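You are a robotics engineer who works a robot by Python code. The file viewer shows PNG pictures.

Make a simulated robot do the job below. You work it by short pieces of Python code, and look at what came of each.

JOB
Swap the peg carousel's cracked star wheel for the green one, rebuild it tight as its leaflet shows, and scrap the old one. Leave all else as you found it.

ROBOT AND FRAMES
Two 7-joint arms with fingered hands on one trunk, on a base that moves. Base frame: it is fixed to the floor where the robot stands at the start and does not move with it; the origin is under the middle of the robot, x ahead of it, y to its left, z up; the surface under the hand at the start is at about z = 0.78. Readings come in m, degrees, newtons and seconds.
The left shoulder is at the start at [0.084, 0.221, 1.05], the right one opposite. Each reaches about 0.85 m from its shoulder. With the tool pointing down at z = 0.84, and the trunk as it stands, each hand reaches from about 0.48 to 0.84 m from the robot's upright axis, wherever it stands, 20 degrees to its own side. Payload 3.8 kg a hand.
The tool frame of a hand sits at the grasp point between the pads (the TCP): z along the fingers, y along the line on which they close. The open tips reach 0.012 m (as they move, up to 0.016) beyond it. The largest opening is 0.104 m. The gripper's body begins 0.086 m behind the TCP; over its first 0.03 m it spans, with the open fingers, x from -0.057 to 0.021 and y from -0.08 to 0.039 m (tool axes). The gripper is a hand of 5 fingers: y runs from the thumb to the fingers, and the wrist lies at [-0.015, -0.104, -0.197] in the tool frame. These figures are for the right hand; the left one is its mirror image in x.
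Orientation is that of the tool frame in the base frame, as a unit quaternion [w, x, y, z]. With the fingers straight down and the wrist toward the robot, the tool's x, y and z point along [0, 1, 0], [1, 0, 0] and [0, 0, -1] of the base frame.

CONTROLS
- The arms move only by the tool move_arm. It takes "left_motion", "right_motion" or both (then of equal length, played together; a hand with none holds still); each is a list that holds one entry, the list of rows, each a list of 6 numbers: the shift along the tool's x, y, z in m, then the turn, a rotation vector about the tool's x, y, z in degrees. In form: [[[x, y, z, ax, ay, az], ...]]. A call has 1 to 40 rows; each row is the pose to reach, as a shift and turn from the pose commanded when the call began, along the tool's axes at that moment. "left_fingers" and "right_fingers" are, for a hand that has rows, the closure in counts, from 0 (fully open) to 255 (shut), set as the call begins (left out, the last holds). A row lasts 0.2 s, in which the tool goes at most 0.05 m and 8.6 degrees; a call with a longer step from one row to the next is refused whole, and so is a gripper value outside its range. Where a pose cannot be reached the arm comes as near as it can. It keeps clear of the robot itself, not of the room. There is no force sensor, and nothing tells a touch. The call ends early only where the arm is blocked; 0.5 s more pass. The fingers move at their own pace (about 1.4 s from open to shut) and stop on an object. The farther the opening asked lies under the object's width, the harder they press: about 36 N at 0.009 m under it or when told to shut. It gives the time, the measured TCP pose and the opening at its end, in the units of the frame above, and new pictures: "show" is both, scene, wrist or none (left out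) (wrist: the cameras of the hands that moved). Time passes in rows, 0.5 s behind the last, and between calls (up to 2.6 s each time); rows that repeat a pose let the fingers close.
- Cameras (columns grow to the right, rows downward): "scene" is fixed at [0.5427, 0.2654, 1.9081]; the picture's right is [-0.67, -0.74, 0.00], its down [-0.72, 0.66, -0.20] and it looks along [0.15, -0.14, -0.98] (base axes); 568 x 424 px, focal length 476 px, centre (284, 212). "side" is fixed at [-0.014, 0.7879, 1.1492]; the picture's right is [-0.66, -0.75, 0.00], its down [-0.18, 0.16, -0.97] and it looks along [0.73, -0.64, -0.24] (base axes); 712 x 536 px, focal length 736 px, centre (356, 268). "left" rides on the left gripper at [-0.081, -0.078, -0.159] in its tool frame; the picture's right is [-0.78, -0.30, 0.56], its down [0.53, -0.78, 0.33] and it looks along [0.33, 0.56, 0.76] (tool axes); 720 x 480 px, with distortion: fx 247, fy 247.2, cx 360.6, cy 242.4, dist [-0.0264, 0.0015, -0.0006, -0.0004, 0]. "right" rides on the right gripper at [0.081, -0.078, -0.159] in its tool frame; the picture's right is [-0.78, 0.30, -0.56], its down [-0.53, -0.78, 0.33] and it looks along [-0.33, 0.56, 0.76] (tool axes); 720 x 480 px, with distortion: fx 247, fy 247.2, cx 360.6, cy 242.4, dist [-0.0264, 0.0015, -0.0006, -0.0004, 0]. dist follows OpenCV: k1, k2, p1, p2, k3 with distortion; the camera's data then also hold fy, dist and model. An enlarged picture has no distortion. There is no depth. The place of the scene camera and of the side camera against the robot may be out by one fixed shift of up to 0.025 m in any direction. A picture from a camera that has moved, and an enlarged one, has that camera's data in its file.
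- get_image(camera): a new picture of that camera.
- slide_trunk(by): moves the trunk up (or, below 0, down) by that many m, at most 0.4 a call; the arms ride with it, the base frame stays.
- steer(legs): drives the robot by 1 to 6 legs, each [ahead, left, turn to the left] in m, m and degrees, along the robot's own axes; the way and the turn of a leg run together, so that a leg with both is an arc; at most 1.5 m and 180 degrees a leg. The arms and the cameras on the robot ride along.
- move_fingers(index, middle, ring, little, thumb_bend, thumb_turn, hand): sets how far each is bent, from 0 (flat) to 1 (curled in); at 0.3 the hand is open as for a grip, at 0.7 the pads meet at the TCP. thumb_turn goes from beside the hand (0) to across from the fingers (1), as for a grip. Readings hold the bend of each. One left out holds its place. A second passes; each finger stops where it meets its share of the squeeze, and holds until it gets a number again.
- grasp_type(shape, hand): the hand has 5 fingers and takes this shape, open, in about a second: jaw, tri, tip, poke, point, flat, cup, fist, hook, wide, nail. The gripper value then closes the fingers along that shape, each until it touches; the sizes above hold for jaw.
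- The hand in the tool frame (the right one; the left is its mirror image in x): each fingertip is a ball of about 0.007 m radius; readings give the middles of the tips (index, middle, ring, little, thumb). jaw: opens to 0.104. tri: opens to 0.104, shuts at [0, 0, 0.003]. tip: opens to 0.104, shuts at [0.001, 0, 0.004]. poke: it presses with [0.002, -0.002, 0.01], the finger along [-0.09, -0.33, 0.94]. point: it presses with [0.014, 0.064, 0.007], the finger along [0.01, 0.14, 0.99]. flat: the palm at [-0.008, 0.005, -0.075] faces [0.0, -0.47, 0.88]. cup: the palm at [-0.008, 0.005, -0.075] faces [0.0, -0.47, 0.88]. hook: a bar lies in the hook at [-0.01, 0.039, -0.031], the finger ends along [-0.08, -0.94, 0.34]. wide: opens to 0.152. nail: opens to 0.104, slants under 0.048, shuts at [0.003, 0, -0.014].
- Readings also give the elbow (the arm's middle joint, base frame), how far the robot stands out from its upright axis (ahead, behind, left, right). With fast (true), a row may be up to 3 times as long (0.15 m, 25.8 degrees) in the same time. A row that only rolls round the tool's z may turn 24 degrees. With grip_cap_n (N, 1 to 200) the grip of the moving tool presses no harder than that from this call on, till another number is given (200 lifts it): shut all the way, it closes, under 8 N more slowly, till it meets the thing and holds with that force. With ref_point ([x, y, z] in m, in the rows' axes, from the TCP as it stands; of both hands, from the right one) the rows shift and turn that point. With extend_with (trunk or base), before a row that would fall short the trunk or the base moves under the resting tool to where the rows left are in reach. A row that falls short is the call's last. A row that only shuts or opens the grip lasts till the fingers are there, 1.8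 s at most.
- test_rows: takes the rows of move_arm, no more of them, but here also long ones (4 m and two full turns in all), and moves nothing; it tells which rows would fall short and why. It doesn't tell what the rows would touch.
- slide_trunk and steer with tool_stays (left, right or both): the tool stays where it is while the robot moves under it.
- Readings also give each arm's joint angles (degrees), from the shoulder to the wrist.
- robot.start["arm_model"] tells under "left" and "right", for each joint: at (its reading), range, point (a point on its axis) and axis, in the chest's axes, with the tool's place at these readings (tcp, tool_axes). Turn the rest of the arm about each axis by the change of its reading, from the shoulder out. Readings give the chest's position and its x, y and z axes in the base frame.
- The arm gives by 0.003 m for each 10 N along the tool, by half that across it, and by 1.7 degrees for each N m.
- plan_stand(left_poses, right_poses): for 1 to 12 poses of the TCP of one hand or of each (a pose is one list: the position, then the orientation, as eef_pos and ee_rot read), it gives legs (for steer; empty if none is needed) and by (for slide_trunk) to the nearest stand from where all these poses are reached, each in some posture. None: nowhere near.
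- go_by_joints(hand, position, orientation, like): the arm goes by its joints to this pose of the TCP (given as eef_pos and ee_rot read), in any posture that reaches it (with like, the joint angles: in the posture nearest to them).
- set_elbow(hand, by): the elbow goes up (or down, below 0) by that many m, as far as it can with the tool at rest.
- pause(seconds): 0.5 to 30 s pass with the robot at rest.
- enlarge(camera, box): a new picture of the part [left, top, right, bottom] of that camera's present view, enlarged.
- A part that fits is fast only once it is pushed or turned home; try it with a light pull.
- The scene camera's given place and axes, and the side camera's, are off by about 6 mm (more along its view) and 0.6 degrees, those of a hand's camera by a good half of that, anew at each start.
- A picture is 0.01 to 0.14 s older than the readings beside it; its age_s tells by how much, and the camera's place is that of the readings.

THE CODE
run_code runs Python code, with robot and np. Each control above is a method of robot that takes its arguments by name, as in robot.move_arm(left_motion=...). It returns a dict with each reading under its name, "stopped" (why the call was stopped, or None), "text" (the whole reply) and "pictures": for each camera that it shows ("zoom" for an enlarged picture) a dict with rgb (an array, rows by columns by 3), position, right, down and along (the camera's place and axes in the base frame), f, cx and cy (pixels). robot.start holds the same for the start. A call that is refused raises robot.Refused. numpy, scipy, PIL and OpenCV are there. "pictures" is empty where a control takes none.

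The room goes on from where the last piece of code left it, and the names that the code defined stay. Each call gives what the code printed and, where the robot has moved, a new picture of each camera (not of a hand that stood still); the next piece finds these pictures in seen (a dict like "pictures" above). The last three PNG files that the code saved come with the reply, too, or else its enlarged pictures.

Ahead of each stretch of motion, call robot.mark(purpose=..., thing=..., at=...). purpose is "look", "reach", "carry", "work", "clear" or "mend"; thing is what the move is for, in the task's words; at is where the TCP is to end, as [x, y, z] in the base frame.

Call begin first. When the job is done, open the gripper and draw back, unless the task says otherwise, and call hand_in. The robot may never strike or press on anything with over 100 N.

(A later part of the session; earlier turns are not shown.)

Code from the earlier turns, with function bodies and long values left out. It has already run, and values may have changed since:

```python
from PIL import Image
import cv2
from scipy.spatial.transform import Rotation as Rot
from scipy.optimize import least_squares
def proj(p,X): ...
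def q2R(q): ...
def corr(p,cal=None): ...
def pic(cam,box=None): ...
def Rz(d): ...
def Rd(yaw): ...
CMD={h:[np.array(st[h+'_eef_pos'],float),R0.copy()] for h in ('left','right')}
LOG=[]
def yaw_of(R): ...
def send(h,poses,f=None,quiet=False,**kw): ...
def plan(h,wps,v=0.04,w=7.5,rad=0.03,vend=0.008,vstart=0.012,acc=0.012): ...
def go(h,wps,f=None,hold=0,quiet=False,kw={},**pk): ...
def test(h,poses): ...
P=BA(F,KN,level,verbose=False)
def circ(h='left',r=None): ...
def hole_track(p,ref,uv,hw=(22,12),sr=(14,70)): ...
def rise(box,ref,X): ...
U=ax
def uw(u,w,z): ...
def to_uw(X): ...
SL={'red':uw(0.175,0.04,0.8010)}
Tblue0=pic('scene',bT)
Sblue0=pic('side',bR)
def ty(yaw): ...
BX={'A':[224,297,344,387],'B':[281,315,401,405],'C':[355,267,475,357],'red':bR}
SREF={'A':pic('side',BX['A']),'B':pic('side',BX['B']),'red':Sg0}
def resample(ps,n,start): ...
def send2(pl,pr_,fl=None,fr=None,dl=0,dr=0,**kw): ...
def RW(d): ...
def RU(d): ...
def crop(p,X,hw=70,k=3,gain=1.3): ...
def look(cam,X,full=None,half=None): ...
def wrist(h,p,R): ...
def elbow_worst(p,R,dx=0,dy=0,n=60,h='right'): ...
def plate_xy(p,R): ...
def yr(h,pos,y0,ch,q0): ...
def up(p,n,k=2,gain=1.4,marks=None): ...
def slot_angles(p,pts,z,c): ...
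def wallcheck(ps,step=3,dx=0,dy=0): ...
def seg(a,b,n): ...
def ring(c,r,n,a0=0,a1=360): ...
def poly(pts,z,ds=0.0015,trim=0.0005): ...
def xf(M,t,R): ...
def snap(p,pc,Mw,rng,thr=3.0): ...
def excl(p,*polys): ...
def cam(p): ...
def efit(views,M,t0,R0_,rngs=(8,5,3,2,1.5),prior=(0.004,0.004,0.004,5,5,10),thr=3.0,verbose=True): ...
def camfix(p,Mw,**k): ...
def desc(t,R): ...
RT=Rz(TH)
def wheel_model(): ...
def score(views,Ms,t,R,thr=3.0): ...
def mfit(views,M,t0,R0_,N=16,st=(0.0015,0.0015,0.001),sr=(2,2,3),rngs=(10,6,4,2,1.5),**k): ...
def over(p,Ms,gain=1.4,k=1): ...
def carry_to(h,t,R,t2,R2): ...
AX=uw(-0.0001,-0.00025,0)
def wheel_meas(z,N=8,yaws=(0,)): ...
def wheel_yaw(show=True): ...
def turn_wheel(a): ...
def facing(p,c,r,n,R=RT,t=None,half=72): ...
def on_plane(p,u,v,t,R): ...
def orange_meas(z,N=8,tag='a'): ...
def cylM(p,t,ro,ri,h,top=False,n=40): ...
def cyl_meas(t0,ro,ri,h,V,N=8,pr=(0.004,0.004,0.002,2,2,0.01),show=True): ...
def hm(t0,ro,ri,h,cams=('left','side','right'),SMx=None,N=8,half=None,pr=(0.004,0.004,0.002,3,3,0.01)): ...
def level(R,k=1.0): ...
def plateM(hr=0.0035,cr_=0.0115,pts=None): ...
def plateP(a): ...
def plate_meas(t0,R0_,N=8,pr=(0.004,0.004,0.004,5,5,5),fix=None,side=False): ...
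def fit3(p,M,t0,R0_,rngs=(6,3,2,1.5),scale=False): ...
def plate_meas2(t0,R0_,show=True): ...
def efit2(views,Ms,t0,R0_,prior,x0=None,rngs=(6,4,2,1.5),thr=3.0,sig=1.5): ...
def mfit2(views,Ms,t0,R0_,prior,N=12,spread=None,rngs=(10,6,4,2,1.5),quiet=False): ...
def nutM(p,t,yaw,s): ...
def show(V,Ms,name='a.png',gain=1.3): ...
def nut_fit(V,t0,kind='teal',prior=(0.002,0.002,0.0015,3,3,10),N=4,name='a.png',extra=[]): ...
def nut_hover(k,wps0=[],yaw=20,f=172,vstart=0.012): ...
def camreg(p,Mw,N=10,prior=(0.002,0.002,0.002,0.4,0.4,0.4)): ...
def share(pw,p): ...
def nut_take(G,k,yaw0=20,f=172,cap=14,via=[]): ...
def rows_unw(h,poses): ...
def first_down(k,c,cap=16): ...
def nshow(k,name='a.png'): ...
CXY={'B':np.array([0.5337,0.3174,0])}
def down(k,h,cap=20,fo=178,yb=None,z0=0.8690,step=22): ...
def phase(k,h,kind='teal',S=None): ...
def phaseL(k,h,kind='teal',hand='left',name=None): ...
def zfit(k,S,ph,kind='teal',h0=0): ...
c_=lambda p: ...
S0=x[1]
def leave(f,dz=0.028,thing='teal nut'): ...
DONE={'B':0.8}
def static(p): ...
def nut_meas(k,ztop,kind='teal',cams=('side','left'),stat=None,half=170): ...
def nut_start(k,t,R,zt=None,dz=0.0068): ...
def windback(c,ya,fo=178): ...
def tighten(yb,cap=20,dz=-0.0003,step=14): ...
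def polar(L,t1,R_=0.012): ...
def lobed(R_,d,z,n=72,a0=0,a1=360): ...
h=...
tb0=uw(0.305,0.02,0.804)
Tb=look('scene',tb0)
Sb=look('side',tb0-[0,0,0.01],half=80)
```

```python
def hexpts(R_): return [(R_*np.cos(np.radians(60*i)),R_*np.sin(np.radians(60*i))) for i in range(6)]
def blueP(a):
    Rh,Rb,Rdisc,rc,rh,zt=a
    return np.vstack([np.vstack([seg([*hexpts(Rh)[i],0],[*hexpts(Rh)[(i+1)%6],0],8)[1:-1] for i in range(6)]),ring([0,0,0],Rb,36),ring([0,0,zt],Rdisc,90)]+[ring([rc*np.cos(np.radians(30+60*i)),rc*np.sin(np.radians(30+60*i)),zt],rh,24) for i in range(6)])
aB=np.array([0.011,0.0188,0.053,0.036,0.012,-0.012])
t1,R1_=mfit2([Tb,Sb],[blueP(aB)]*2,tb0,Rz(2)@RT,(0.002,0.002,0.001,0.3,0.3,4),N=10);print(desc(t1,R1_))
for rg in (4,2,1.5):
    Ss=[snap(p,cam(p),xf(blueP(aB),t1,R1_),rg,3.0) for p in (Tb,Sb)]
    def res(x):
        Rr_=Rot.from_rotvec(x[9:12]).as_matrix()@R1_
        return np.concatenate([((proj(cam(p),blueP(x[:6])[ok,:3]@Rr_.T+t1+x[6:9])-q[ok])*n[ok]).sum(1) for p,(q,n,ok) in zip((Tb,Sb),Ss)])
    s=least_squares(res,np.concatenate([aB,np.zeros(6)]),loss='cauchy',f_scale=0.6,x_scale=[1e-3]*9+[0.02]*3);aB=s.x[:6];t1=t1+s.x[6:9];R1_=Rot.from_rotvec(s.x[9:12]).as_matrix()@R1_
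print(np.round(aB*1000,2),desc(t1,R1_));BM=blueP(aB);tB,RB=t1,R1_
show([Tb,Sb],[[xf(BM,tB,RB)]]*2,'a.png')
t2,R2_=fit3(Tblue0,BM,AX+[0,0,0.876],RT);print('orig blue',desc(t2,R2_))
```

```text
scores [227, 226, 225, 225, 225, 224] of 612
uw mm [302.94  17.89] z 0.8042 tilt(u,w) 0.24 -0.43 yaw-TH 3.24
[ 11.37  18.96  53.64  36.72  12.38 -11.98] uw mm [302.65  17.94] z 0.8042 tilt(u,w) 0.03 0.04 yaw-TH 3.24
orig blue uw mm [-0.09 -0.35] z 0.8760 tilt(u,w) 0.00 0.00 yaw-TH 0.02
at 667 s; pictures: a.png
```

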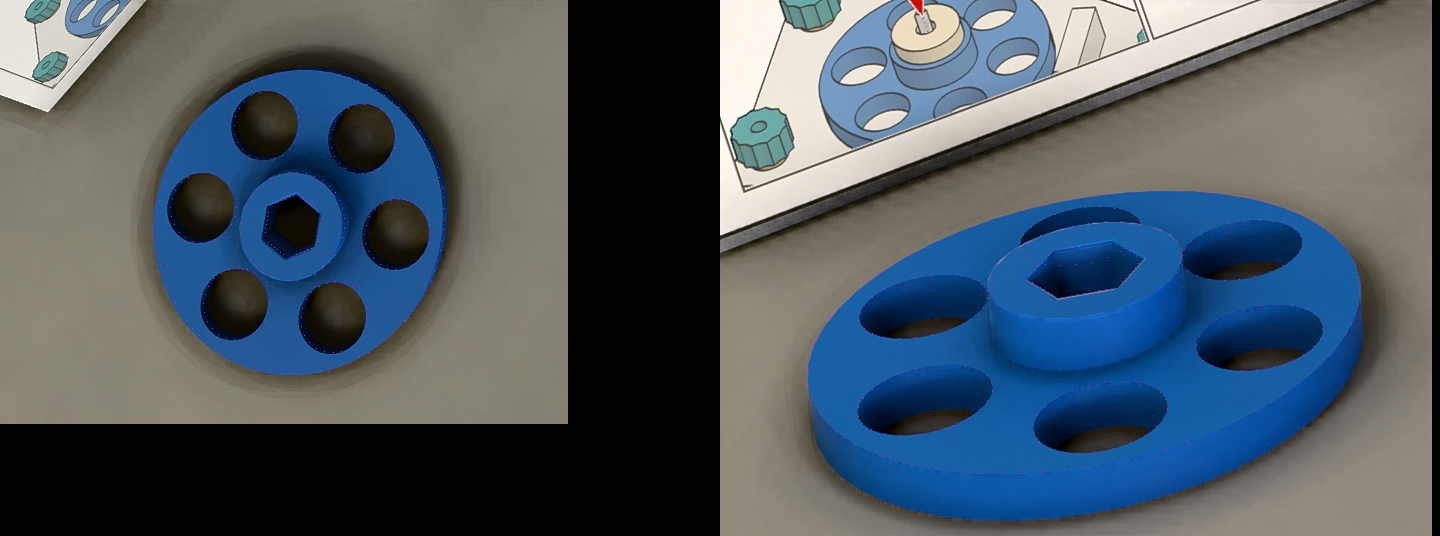

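```python
r=leave(190,dz=0.03)
p0=CMD['left'][0];YB=40.0
GB=tB*[1,1,0]+[0,0,0.8040]
robot.mark(purpose='reach',thing='blue disc',at=GB.tolist())
wps=[(p0+0.02*U+[0,0,0.03],-52),(uw(0.20,0.005,0.93),15),(GB+[0,0,0.075],YB),(GB+[0,0,0.026],YB)]
ps=plan('left',wps,vstart=0.018);test('left',ps)
r=send('left',ps,135)
y=rise(BX['C'],SREF['C'],P['C']);print('C',y[:3],phase('C',0,S=look('scene',P['C']))[0])
Lb=look('left',tB-[0,0,0.012],half=120)
t1,R1_=mfit2([Lb],[BM],tB,RB,(0.002,0.002,0.001,0.4,0.4,0.5),N=8);print(desc(t1,R1_));cc,rr=circ('left');print('d',np.round((t1-cc)[:2]*1000,1))
show([Lb],[[xf(BM,t1,R1_)]],'a.png')
Th=look('scene',AX+[0,0,0.876]);HEXM=np.vstack([seg([*hexpts(0.0104)[i],0],[*hexpts(0.0104)[(i+1)%6],0],12)[1:-1] for i in range(6)])
tH,RHx=fit3(Th,HEXM,AX+[0,0,0.876],RT,rngs=(4,3,2,1.5));print('hub',desc(tH,RHx))
Image.fromarray(over(Th,[xf(HEXM,tH,RHx)],1.3,k=2)).save('b.png')
```

```text
every row is in reach
left fingertips at the last pose, as now bent (base frame): [[0.59, 0.564, 0.827], [0.58, 0.578, 0.827], [0.548, 0.572, 0.886], [0.54, 0.58, 0.893], [0.553, 0.544, 0.827]]
left t 673.9 stop None pos [0.5689 0.5568 0.8313] yaw 39.8 err mm [ 0.6 -0.3  1.3] rot err [ 0.2  0.1 -0.2] gap 0.048
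   tips [[-9.2, 31.4, 4.5], [8.8, 31.7, 3.7], [25.3, -7.3, -55.1], [36.1, -7.1, -62.3], [-0.1, -32.4, 3.2]] bend [0.51, 0.51, 0.95, 0.97, 0.51, 1.0] q [-32.2, 101.8, 36.6, 89.4, 66.5, -56.2, 58.9]
C (np.float64(-0.01), np.float64(-0.1), 0.93) 1.9
  scores [241, 240, 240, 240, 240, 240] of 306
uw mm [301.47  19.31] z 0.8049 tilt(u,w) 0.13 0.03 yaw-TH 3.21
d [ 1.  -1.1]
hub uw mm [0.39 0.05] z 0.8760 tilt(u,w) 0.00 0.00 yaw-TH -0.75
at 674 s; pictures: scene, left, side, a.png, b.png
```

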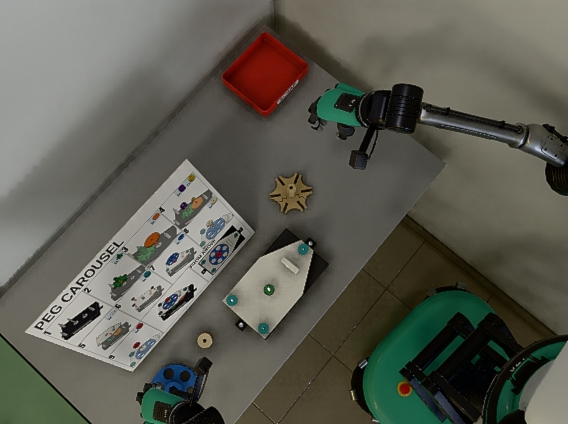

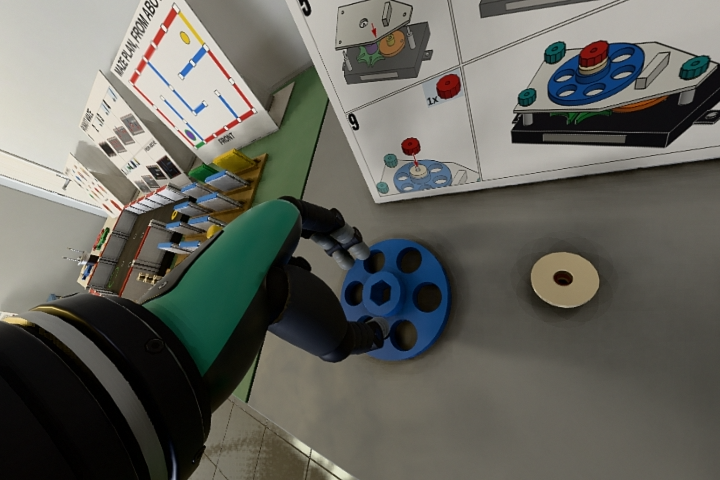

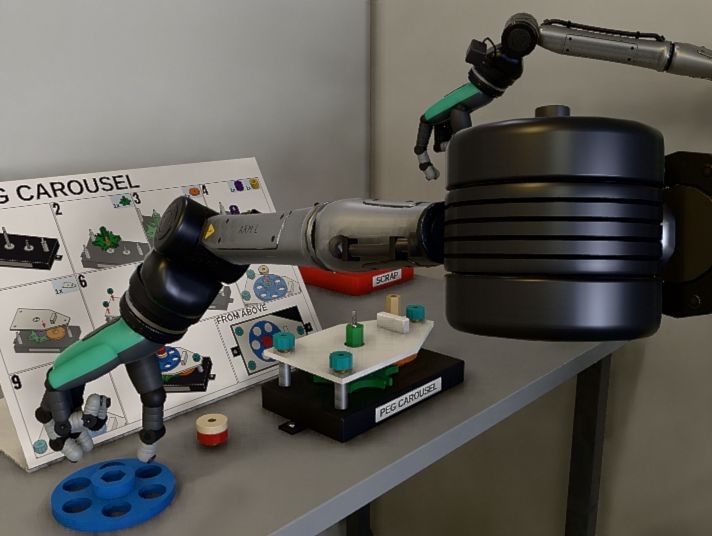

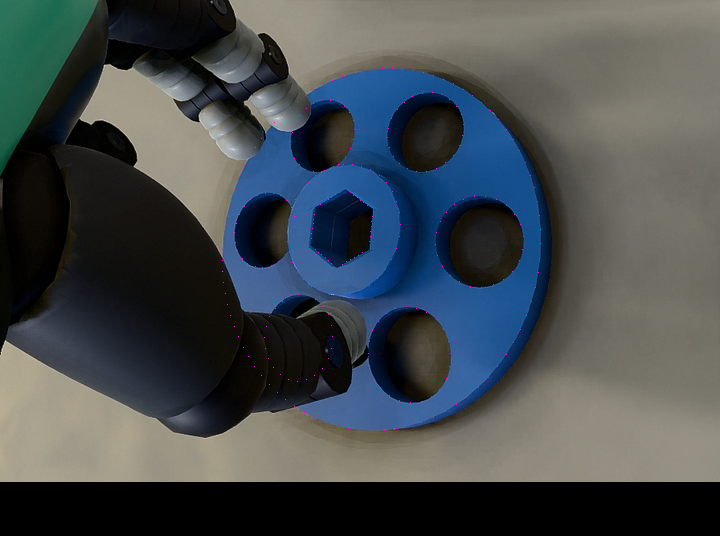

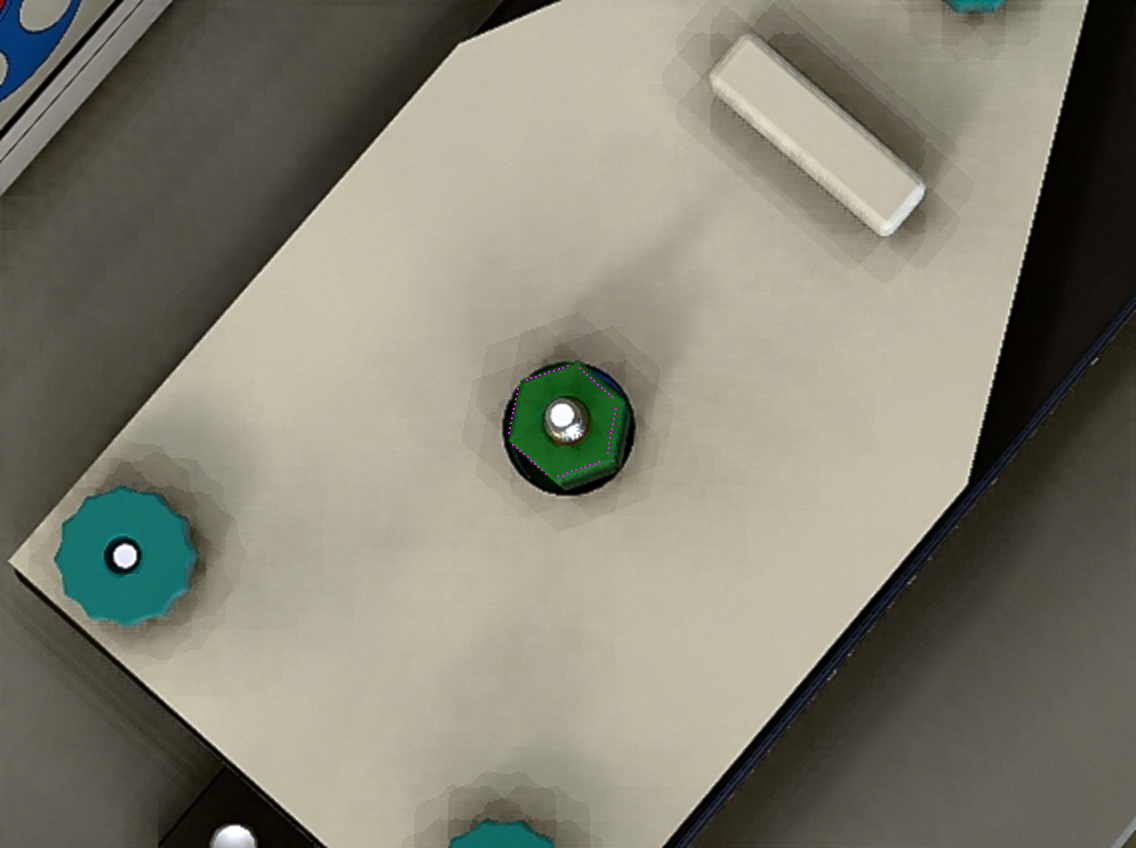

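```python
REFPT={'A':uw(0.085,0.062,0.851),'B':uw(0.085,-0.062,0.851),'C':uw(-0.13,-0.018,0.851)}
ims=[]
for k in 'ABC':
    for i in range(2):
        y=rise(BX[k],SREF[k],P[k]);ph=phase(k,0,S=y[3])[0];ph0=phase(k,0,S=SREF[k])[0]
        print(k,y[:3],'zfit',max(zfit(k,y[3],ph)),'orig',max(zfit(k,SREF[k],ph0)),'post',np.round(hole_track(y[3],SREF[k],proj(corr(SREF[k]),REFPT[k]),sr=(8,8)),2))
    u,v=proj(corr(SREF[k]),P[k]-[0,0,0.009]).astype(int)
    c_=lambda p:cv2.resize(np.clip(p['rgb'][v-80:v+80,u-80:u+80]*1.5,0,255).astype(np.uint8),None,fx=3,fy=3,interpolation=cv2.INTER_CUBIC)
    ims.append(np.vstack([c_(SREF[k]),c_(y[3])]))
Image.fromarray(np.hstack(ims)).save('a.png')
```

```text
A (np.float64(-0.03), np.float64(0.1), 0.96) zfit (90, np.float64(-0.068)) orig (88, np.float64(-0.032)) post [-1.    1.13  0.97]
A (np.float64(-0.03), np.float64(0.1), 0.96) zfit (90, np.float64(-0.059)) orig (88, np.float64(-0.032)) post [-1.    1.14  0.97]
B (np.float64(-0.03), np.float64(0.1), 0.97) zfit (78, np.float64(-0.143)) orig (82, np.float64(-0.107)) post [-3.7   1.54  0.93]
B (np.float64(-0.03), np.float64(0.1), 0.97) zfit (80, np.float64(-0.14)) orig (82, np.float64(-0.107)) post [-3.7   1.53  0.93]
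C (np.float64(-0.01), np.float64(-0.1), 0.93) zfit (88, np.float64(-0.092)) orig (92, np.float64(-0.071)) post [-0.36  1.2   0.92]
C (np.float64(-0.01), np.float64(-0.1), 0.93) zfit (89, np.float64(-0.095)) orig (92, np.float64(-0.071)) post [-0.36  1.19  0.92]
at 674 s; pictures: a.png
```

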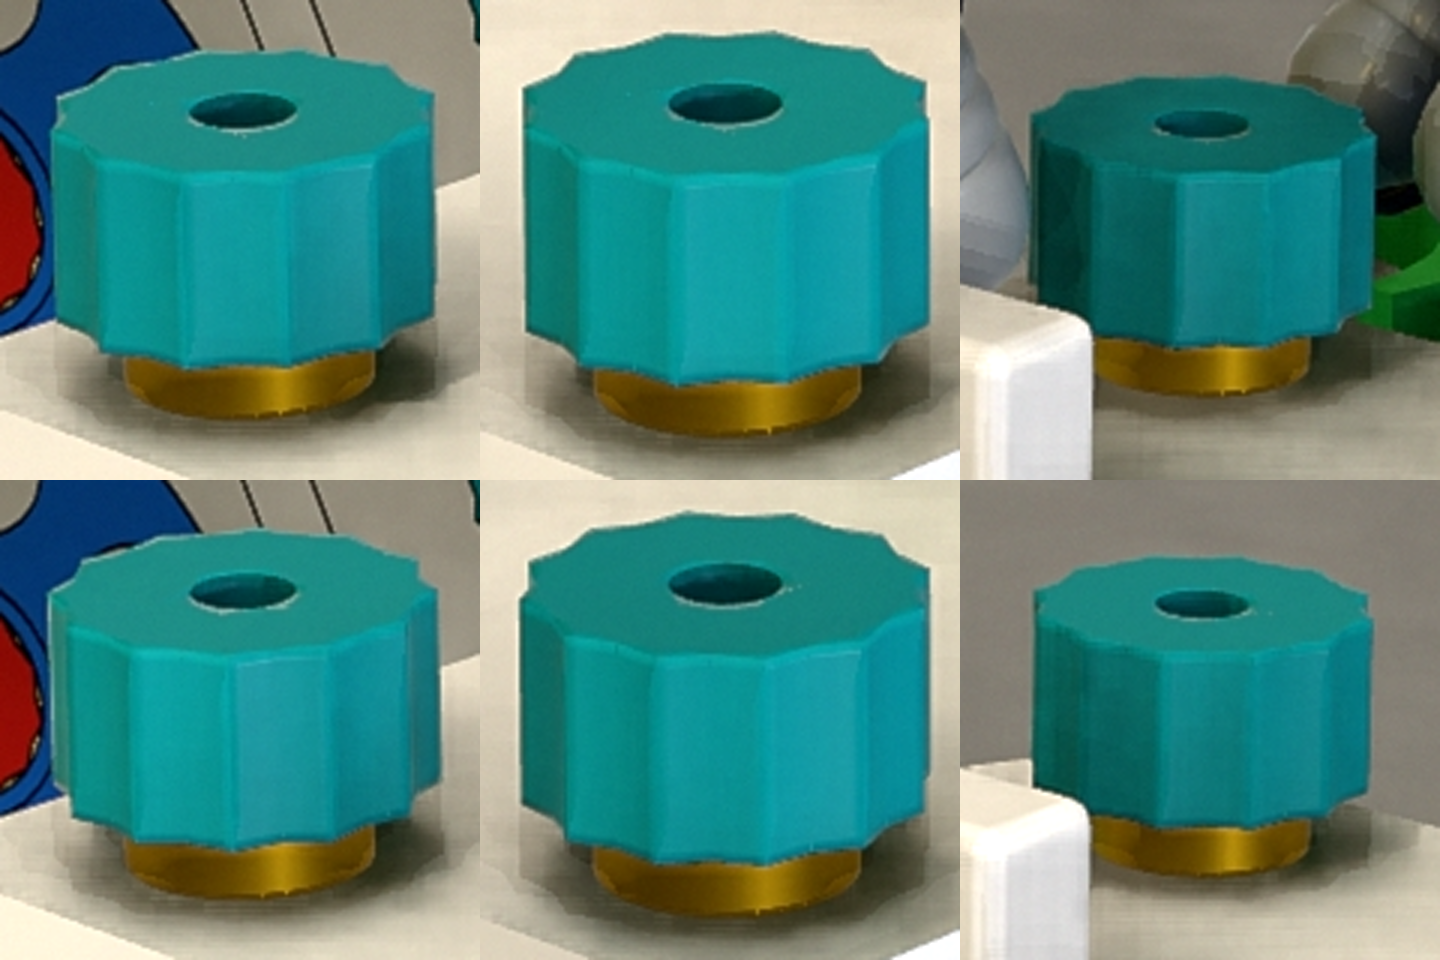

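```python
Sn_=pic('side',BX['B'])
for nm,X in (('plate corner',uw(0.085,-0.062,0.851)),('stud A/nut',None),('wheel tip',None)):
    if X is not None: print(nm,np.round(hole_track(S0,Sn_,proj(corr(Sn_),X),sr=(8,8)),2))
for nm,uv in (('wheel horn',(612,415)),('wheel horn2',(410,440)),('post A',(55,412)),('leaflet nut',(115,90)),('handle',(575,62))):
    print(nm,np.round(hole_track(S0,Sn_,uv,sr=(8,8)),2))
```

```text
plate corner [-0.05 -0.11  0.77]
wheel horn [0.01 0.03 1.  ]
wheel horn2 [-0.05 -0.01  1.  ]
post A [ 0.03 -0.01  1.  ]
leaflet nut [-0.02  0.07  0.85]
handle [ 0.02 -0.06  0.99]
at 674 s; pictures: 1119_zoom.png
```

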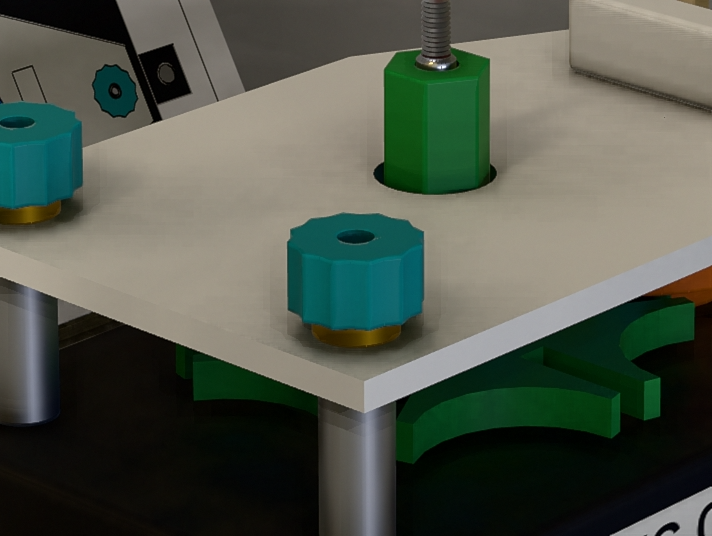

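```python
DONE['C']=1.9
GB=GB+[0.0007,-0.0008,0.0004]
go('left',[(GB+[0,0,0.010],YB),(GB,YB)],f=135,v=0.012,quiet=True)
r=send('left',[(GB,Rd(YB))],255,grip_cap_n=11)
Lb=look('left',tB-[0,0,0.012],half=130)
t1,R1_=mfit2([Lb],[BM],tB,RB,(0.002,0.002,0.001,1,1,3),N=8);print(desc(t1,R1_),circ('left'))
show([Lb],[[xf(BM,t1,R1_)]],'a.png')
```

```text
left t 676.5 stop None pos [0.5708 0.5582 0.805 ] yaw 39.8 err mm [1.8 1.9 0.6] rot err [ 0.2  0.1 -0.2] gap 0.0313
   tips [[-8.5, 21.2, 4.2], [8.4, 22.0, 4.1], [24.3, -6.9, -59.8], [35.6, -7.1, -66.4], [0.5, -23.7, 3.4]] bend [0.59, 0.58, 0.98, 0.99, 0.57, 1.0] q [-35.2, 103.1, 35.1, 88.6, 65.6, -52.3, 61.7]
  scores [196, 196, 195, 195, 195, 195] of 306
uw mm [301.22  17.7 ] z 0.8050 tilt(u,w) -0.03 0.10 yaw-TH 3.20 (array([0.57  , 0.5588, 0.8011]), np.float64(0.023454417949078755))
at 676 s; pictures: scene, left, side, a.png
```

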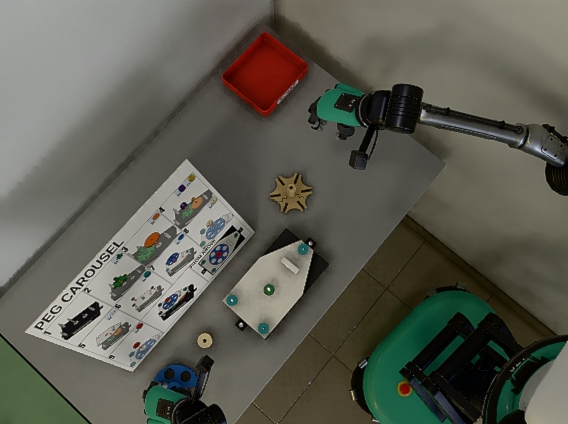

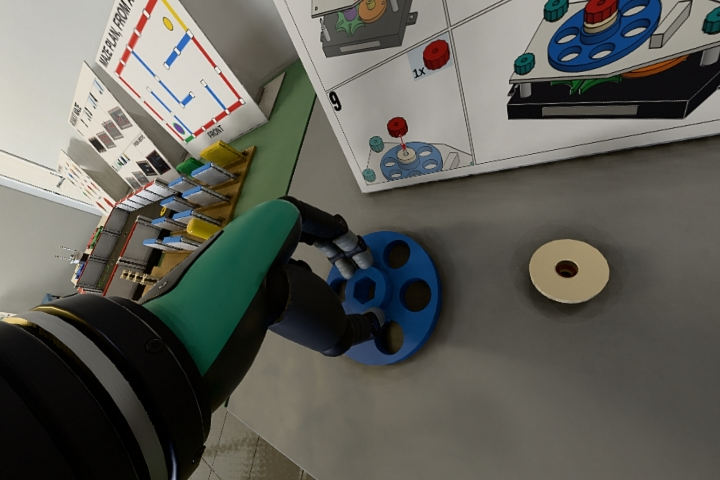

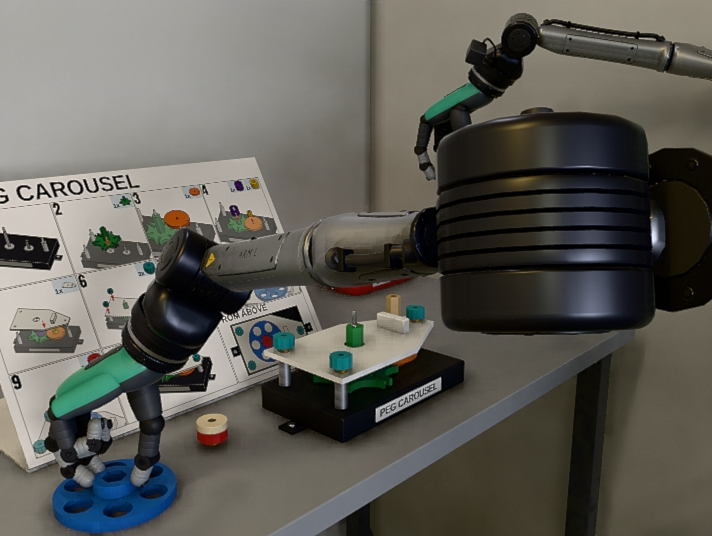

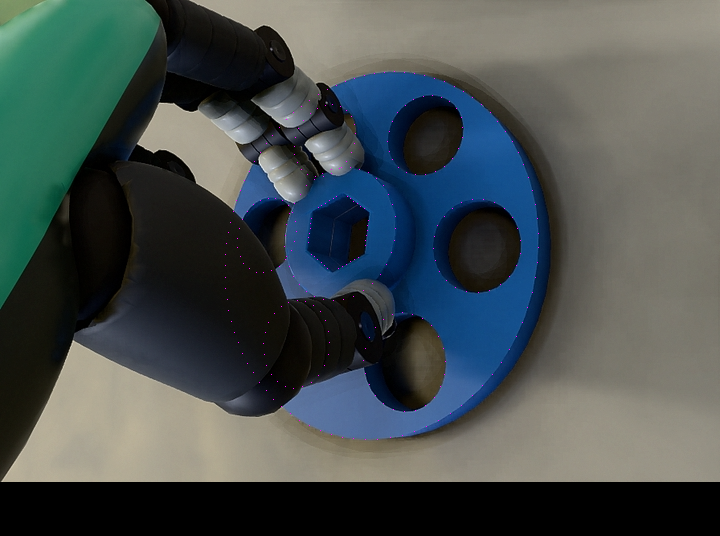

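```python
pn,Rn=carry_to('left',tB,RB,uw(0.0002,0,0.938),Rz(-0.5)@RT);yn=yaw_of(Rn);print(yn,pn)
robot.mark(purpose='carry',thing='blue disc',at=[float(pn[0]),float(pn[1]),0.876])
wps=[(GB+[0,0,0.03],YB,0.015),(GB-0.02*U+[0,0,0.125],YB-0.5,0.03),(pn,yn,0.035),(pn+[0,0,-0.033],yn,0.012)]
ps=plan('left',wps,vstart=0.006,acc=0.008,rad=0.025,vend=0.005);test('left',ps)
r=send('left',ps)
def blue_meas(z,yaw=-0.5,N=8):
    t0=AX+[0,0,z];Lw=look('left',t0-[0,0,0.03],half=190);Mw=static(Lw);Mw=Mw[np.linalg.norm((Mw[:,:3]-AX)[:,:2],axis=1)>0.02]
    camreg(Lw,Mw,N=14,prior=(0.0014,0.0014,0.0012,0.3,0.3,0.3))
    Lb=look('left',t0-[0,0,0.012],half=125);share(Lw,Lb);Sb=look('side',t0-[0,0,0.015]);Tb=look('scene',t0)
    V=[Lb,Sb,Tb];Ms=[BM,np.vstack([BM,facing(Sb,[0,0,-0.0225],aB[2],50,R=Rz(yaw)@RT,t=t0)]),BM]
    t,R=mfit2(V,Ms,t0,Rz(yaw)@RT,(0.002,0.002,0.002,3,3,3),N=N,spread=(.0015,.0015,.001,1.5,1.5,1.5))
    print('blue',desc(t,R),'bottom',np.round(to_uw(t-R[:,2]*0.0225)*1000,2))
    show(V+[Lw],[[xf(m,t,R)] for m in Ms]+[[Mw]],'a.png');return t,R
t,R=blue_meas(0.905,N=12)
```

```text
36.25581376500498 [0.5865 0.2538 0.9382]
every row is in reach
left fingertips at the last pose, as now bent (base frame): [[0.609, 0.259, 0.9], [0.6, 0.274, 0.901], [0.567, 0.27, 0.965], [0.56, 0.279, 0.971], [0.568, 0.24, 0.901]]
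left t 680.5 stop None pos [0.5869 0.2546 0.9048] yaw 36.5 err mm [ 0.4  0.8 -0.4] rot err [0.2 0.3 0.3] gap 0.0296
   tips [[-8.5, 21.2, 4.2], [8.4, 22.0, 4.1], [25.2, -3.7, -65.2], [37.3, -6.0, -70.2], [0.5, -23.7, 3.4]] bend [0.59, 0.59, 1.0, 1.0, 0.57, 1.0] q [-33.9, 133.9, 48.7, 107.3, 75.8, -74.2, 94.6]
  scores [296, 296, 295, 295, 295, 295] of 580
  cam left [ 0.4  -1.17 -1.4 ] [-0.41 -0.02  0.15]
  scores [381, 381, 380, 380, 379, 316] of 968
blue uw mm [0.55 0.01] z 0.9027 tilt(u,w) 1.28 -1.29 yaw-TH -0.50 bottom [  0.05   0.52 880.2 ]
at 680 s; pictures: scene, left, side, a.png
```

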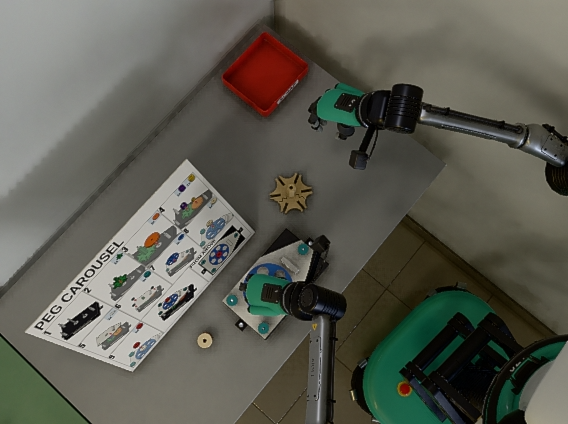

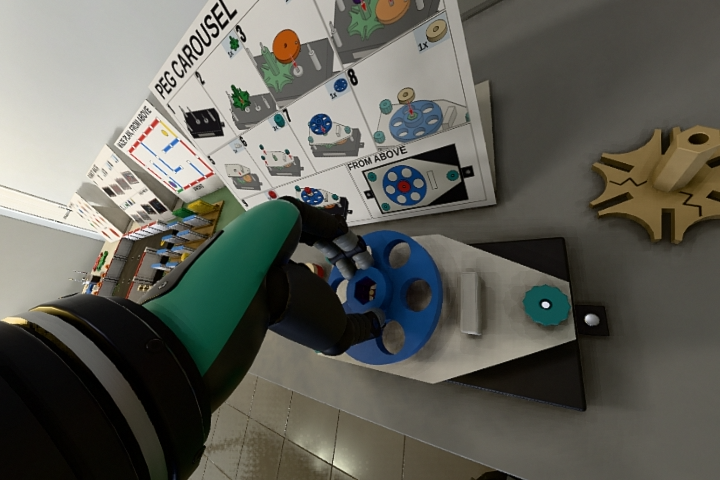

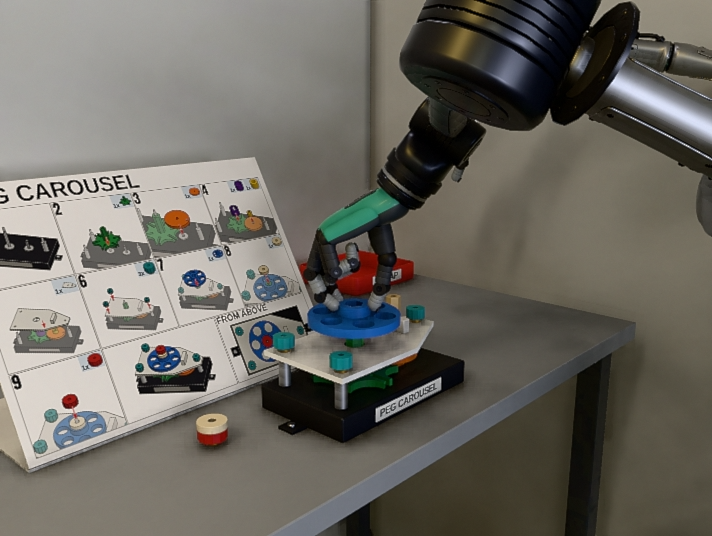

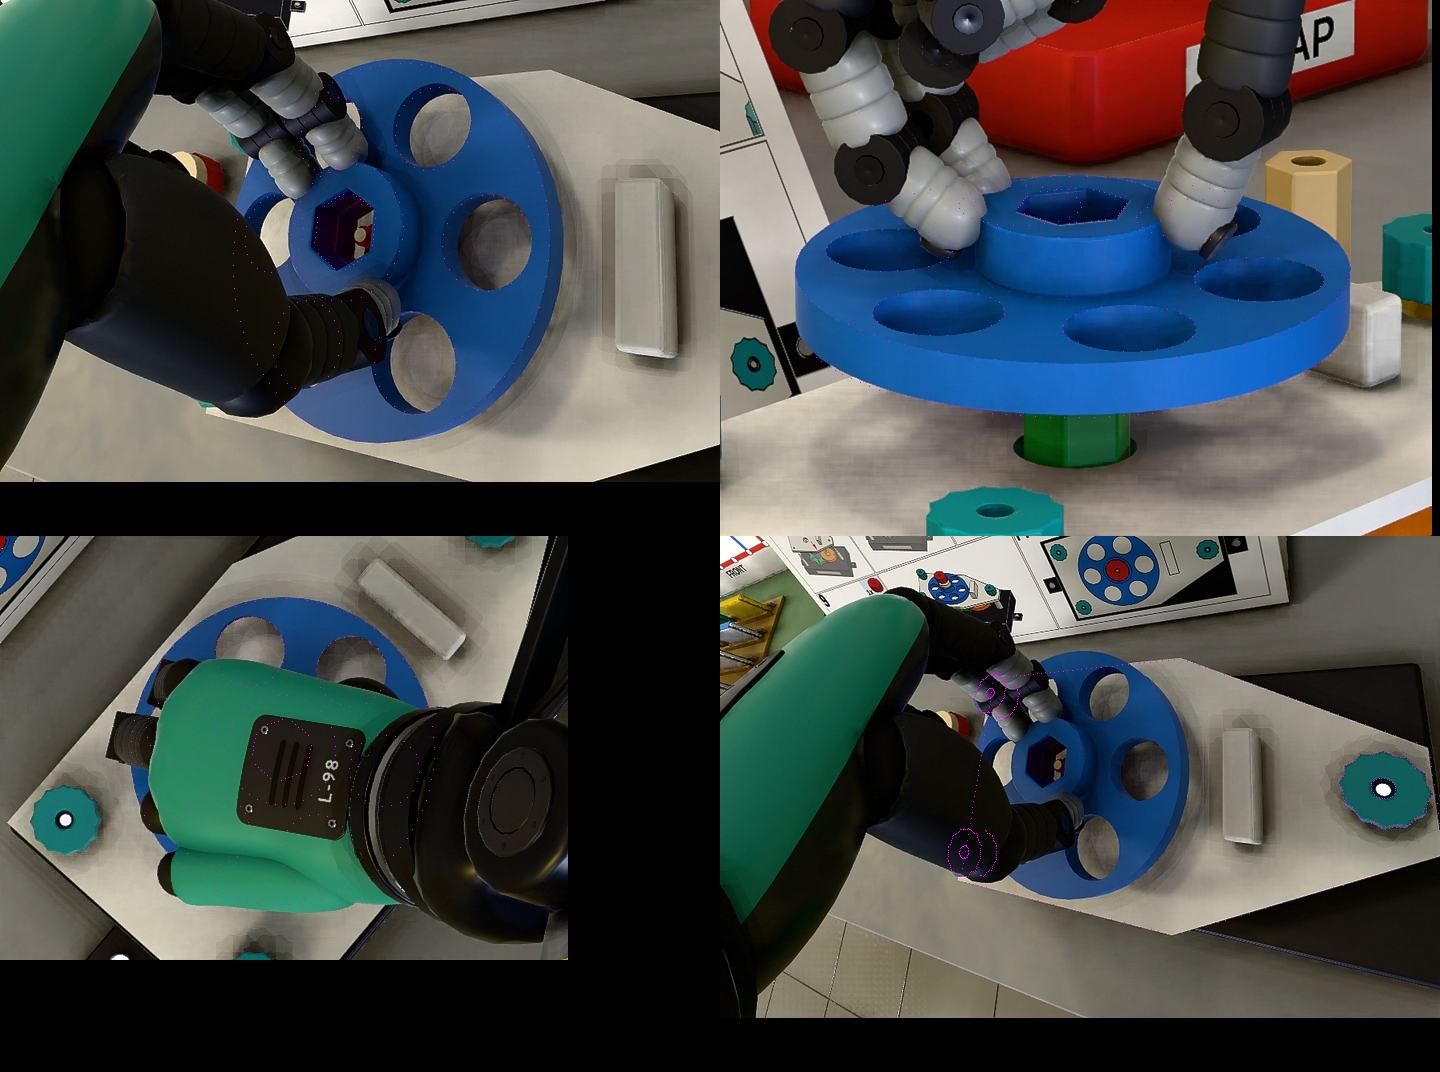

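```python
pn,Rn=carry_to('left',t,R,uw(0.0001,-0.0002,t[2]-0.0008),level(R,0.9))
r=send('left',[(pn,Rn),(pn+[0,0,-0.0018],Rn),(pn+[0,0,-0.0042],Rn),(pn+[0,0,-0.0068],Rn)])
t,R=blue_meas(t[2]-0.0076)
```

```text
left t 681.7 stop None pos [0.587  0.2545 0.8958] yaw 36.4 err mm [ 0.6  1.2 -1.8] rot err [-0.1  0.   0.1] gap 0.0296
   tips [[-8.5, 21.2, 4.2], [8.4, 22.0, 4.1], [25.2, -3.7, -65.2], [37.3, -6.0, -70.2], [0.5, -23.7, 3.4]] bend [0.59, 0.59, 1.0, 1.0, 0.57, 1.0] q [-34.8, 134.9, 48.2, 106.9, 75.8, -74.3, 94.8]
  scores [317, 317, 316, 316, 316, 315] of 582
  cam left [ 1.14 -0.48  0.39] [ 0.04  0.13 -0.09]
  scores [422, 422, 421, 420, 420, 420] of 968
blue uw mm [ 0.43 -0.56] z 0.8941 tilt(u,w) 0.67 -0.68 yaw-TH -0.52 bottom [  0.17  -0.29 871.57]
at 682 s; pictures: scene, left, side, a.png
```

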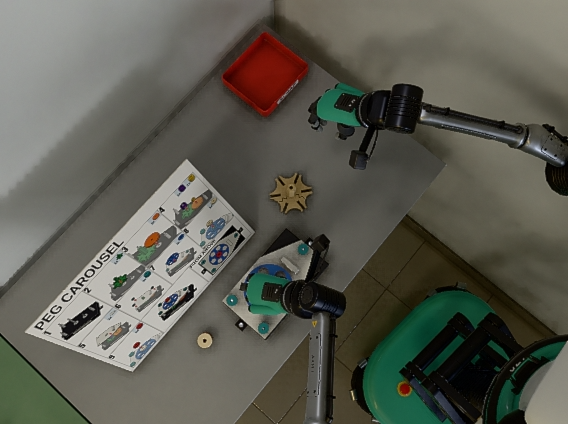

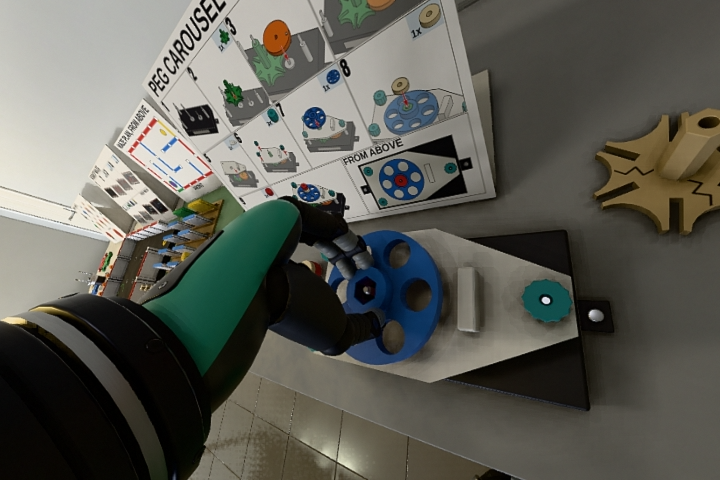

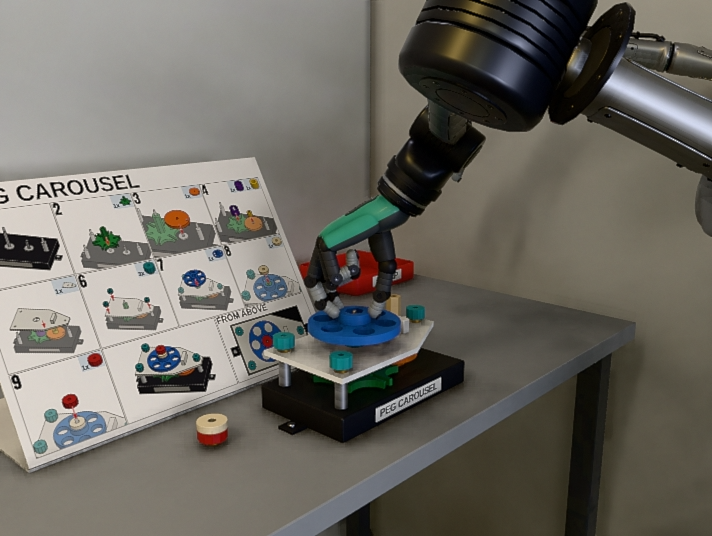

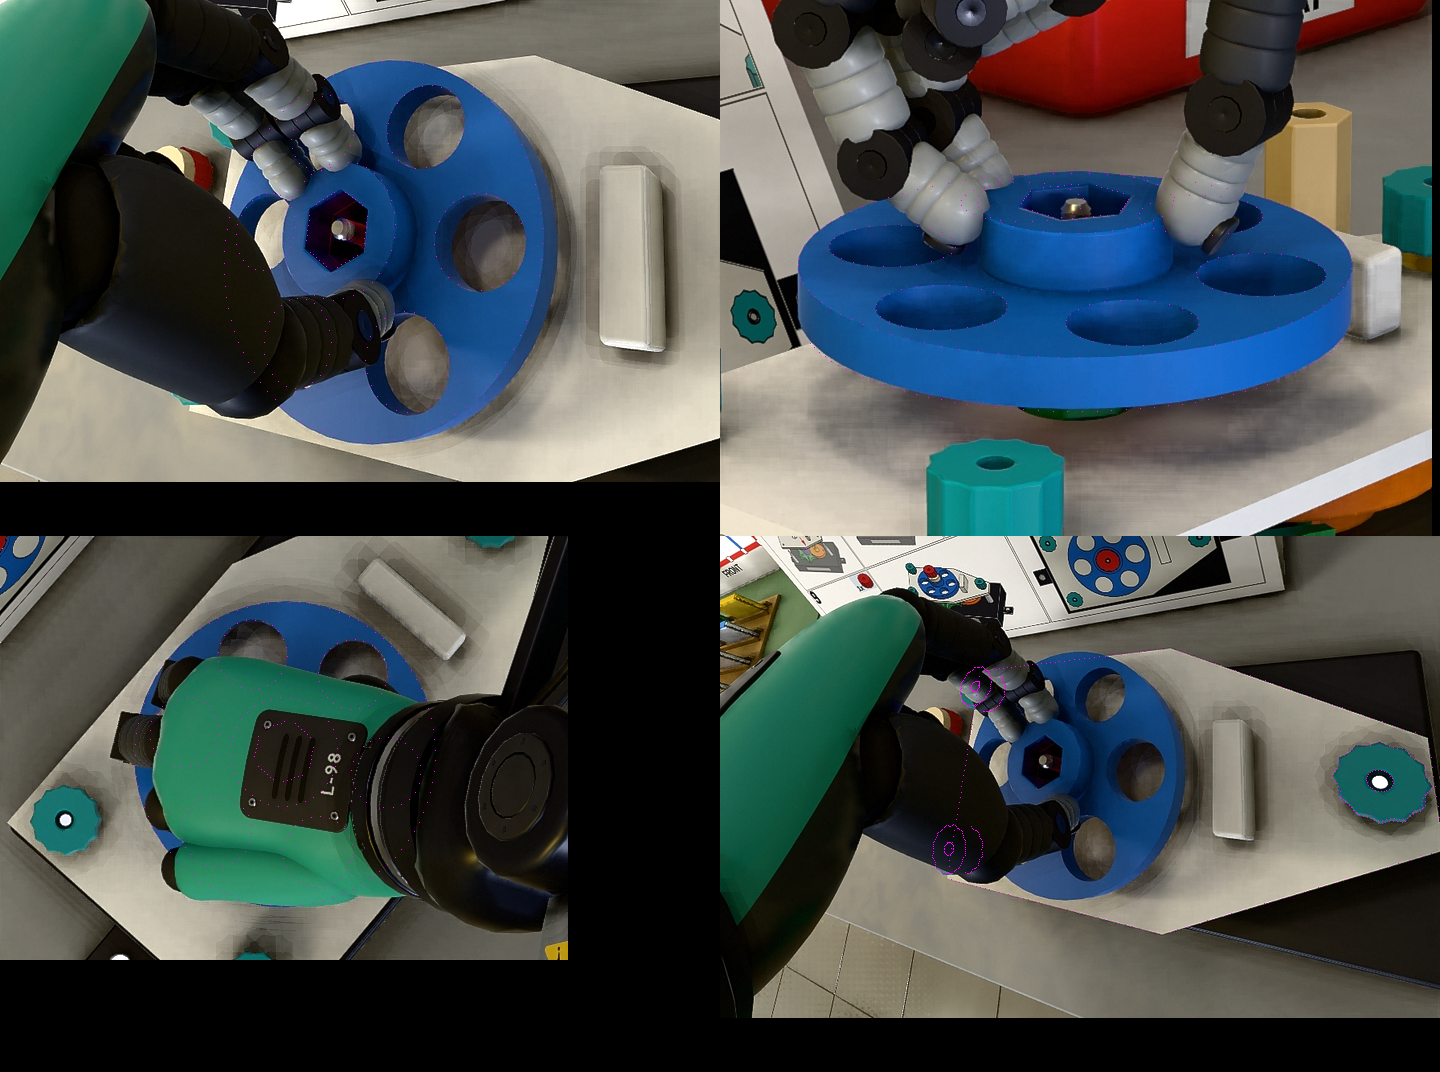

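```python
pn,Rn=carry_to('left',t,R,uw(0.0002,-0.0003,t[2]-0.003),level(R,0.6))
r=send('left',[(pn+[0,0,-d],Rn) for d in (0,0.006,0.012,0.0155)])
t,R=blue_meas(0.876)
tw0=np.array([0.6042,0.4355,0.808])
tW,RWs=cyl_meas(tw0,0.016,0.00475,0.0078,[look('side',tw0-[0,0,0.005]),look('scene',tw0)],show='b.png');print(tW,SL['washer'])
```

```text
left t 682.8 stop None pos [0.5875 0.2536 0.8776] yaw 36.3 err mm [ 0.8  0.5 -1.4] rot err [-0.  -0.1 -0. ] gap 0.0301
   tips [[-8.5, 21.2, 4.2], [8.8, 21.0, 3.6], [25.2, -3.7, -65.2], [37.3, -6.0, -70.2], [-0.7, -24.2, 2.8]] bend [0.59, 0.59, 1.0, 1.0, 0.57, 1.0] q [-36.5, 135.7, 47.3, 106.8, 74.5, -73.1, 96.2]
  scores [327, 327, 326, 326, 326, 326] of 581
  cam left [ 1.28 -1.98 -1.04] [ 0.08  0.11 -0.02]
  scores [415, 414, 413, 412, 411, 411] of 968
blue uw mm [-0.64 -0.5 ] z 0.8764 tilt(u,w) -0.88 -0.12 yaw-TH 0.57 bottom [ -0.3   -0.45 853.9 ]
  scores [96, 96, 96, 96, 96, 96] of 172
uw mm [178.32  37.48] z 0.8079 tilt(u,w) 0.07 -0.24 yaw-TH -6.72 bottom [178.31  37.52 800.07]
[0.6023 0.4359 0.8079] [0.605  0.4364 0.8109]
at 683 s; pictures: scene, left, side, a.png, b.png
```

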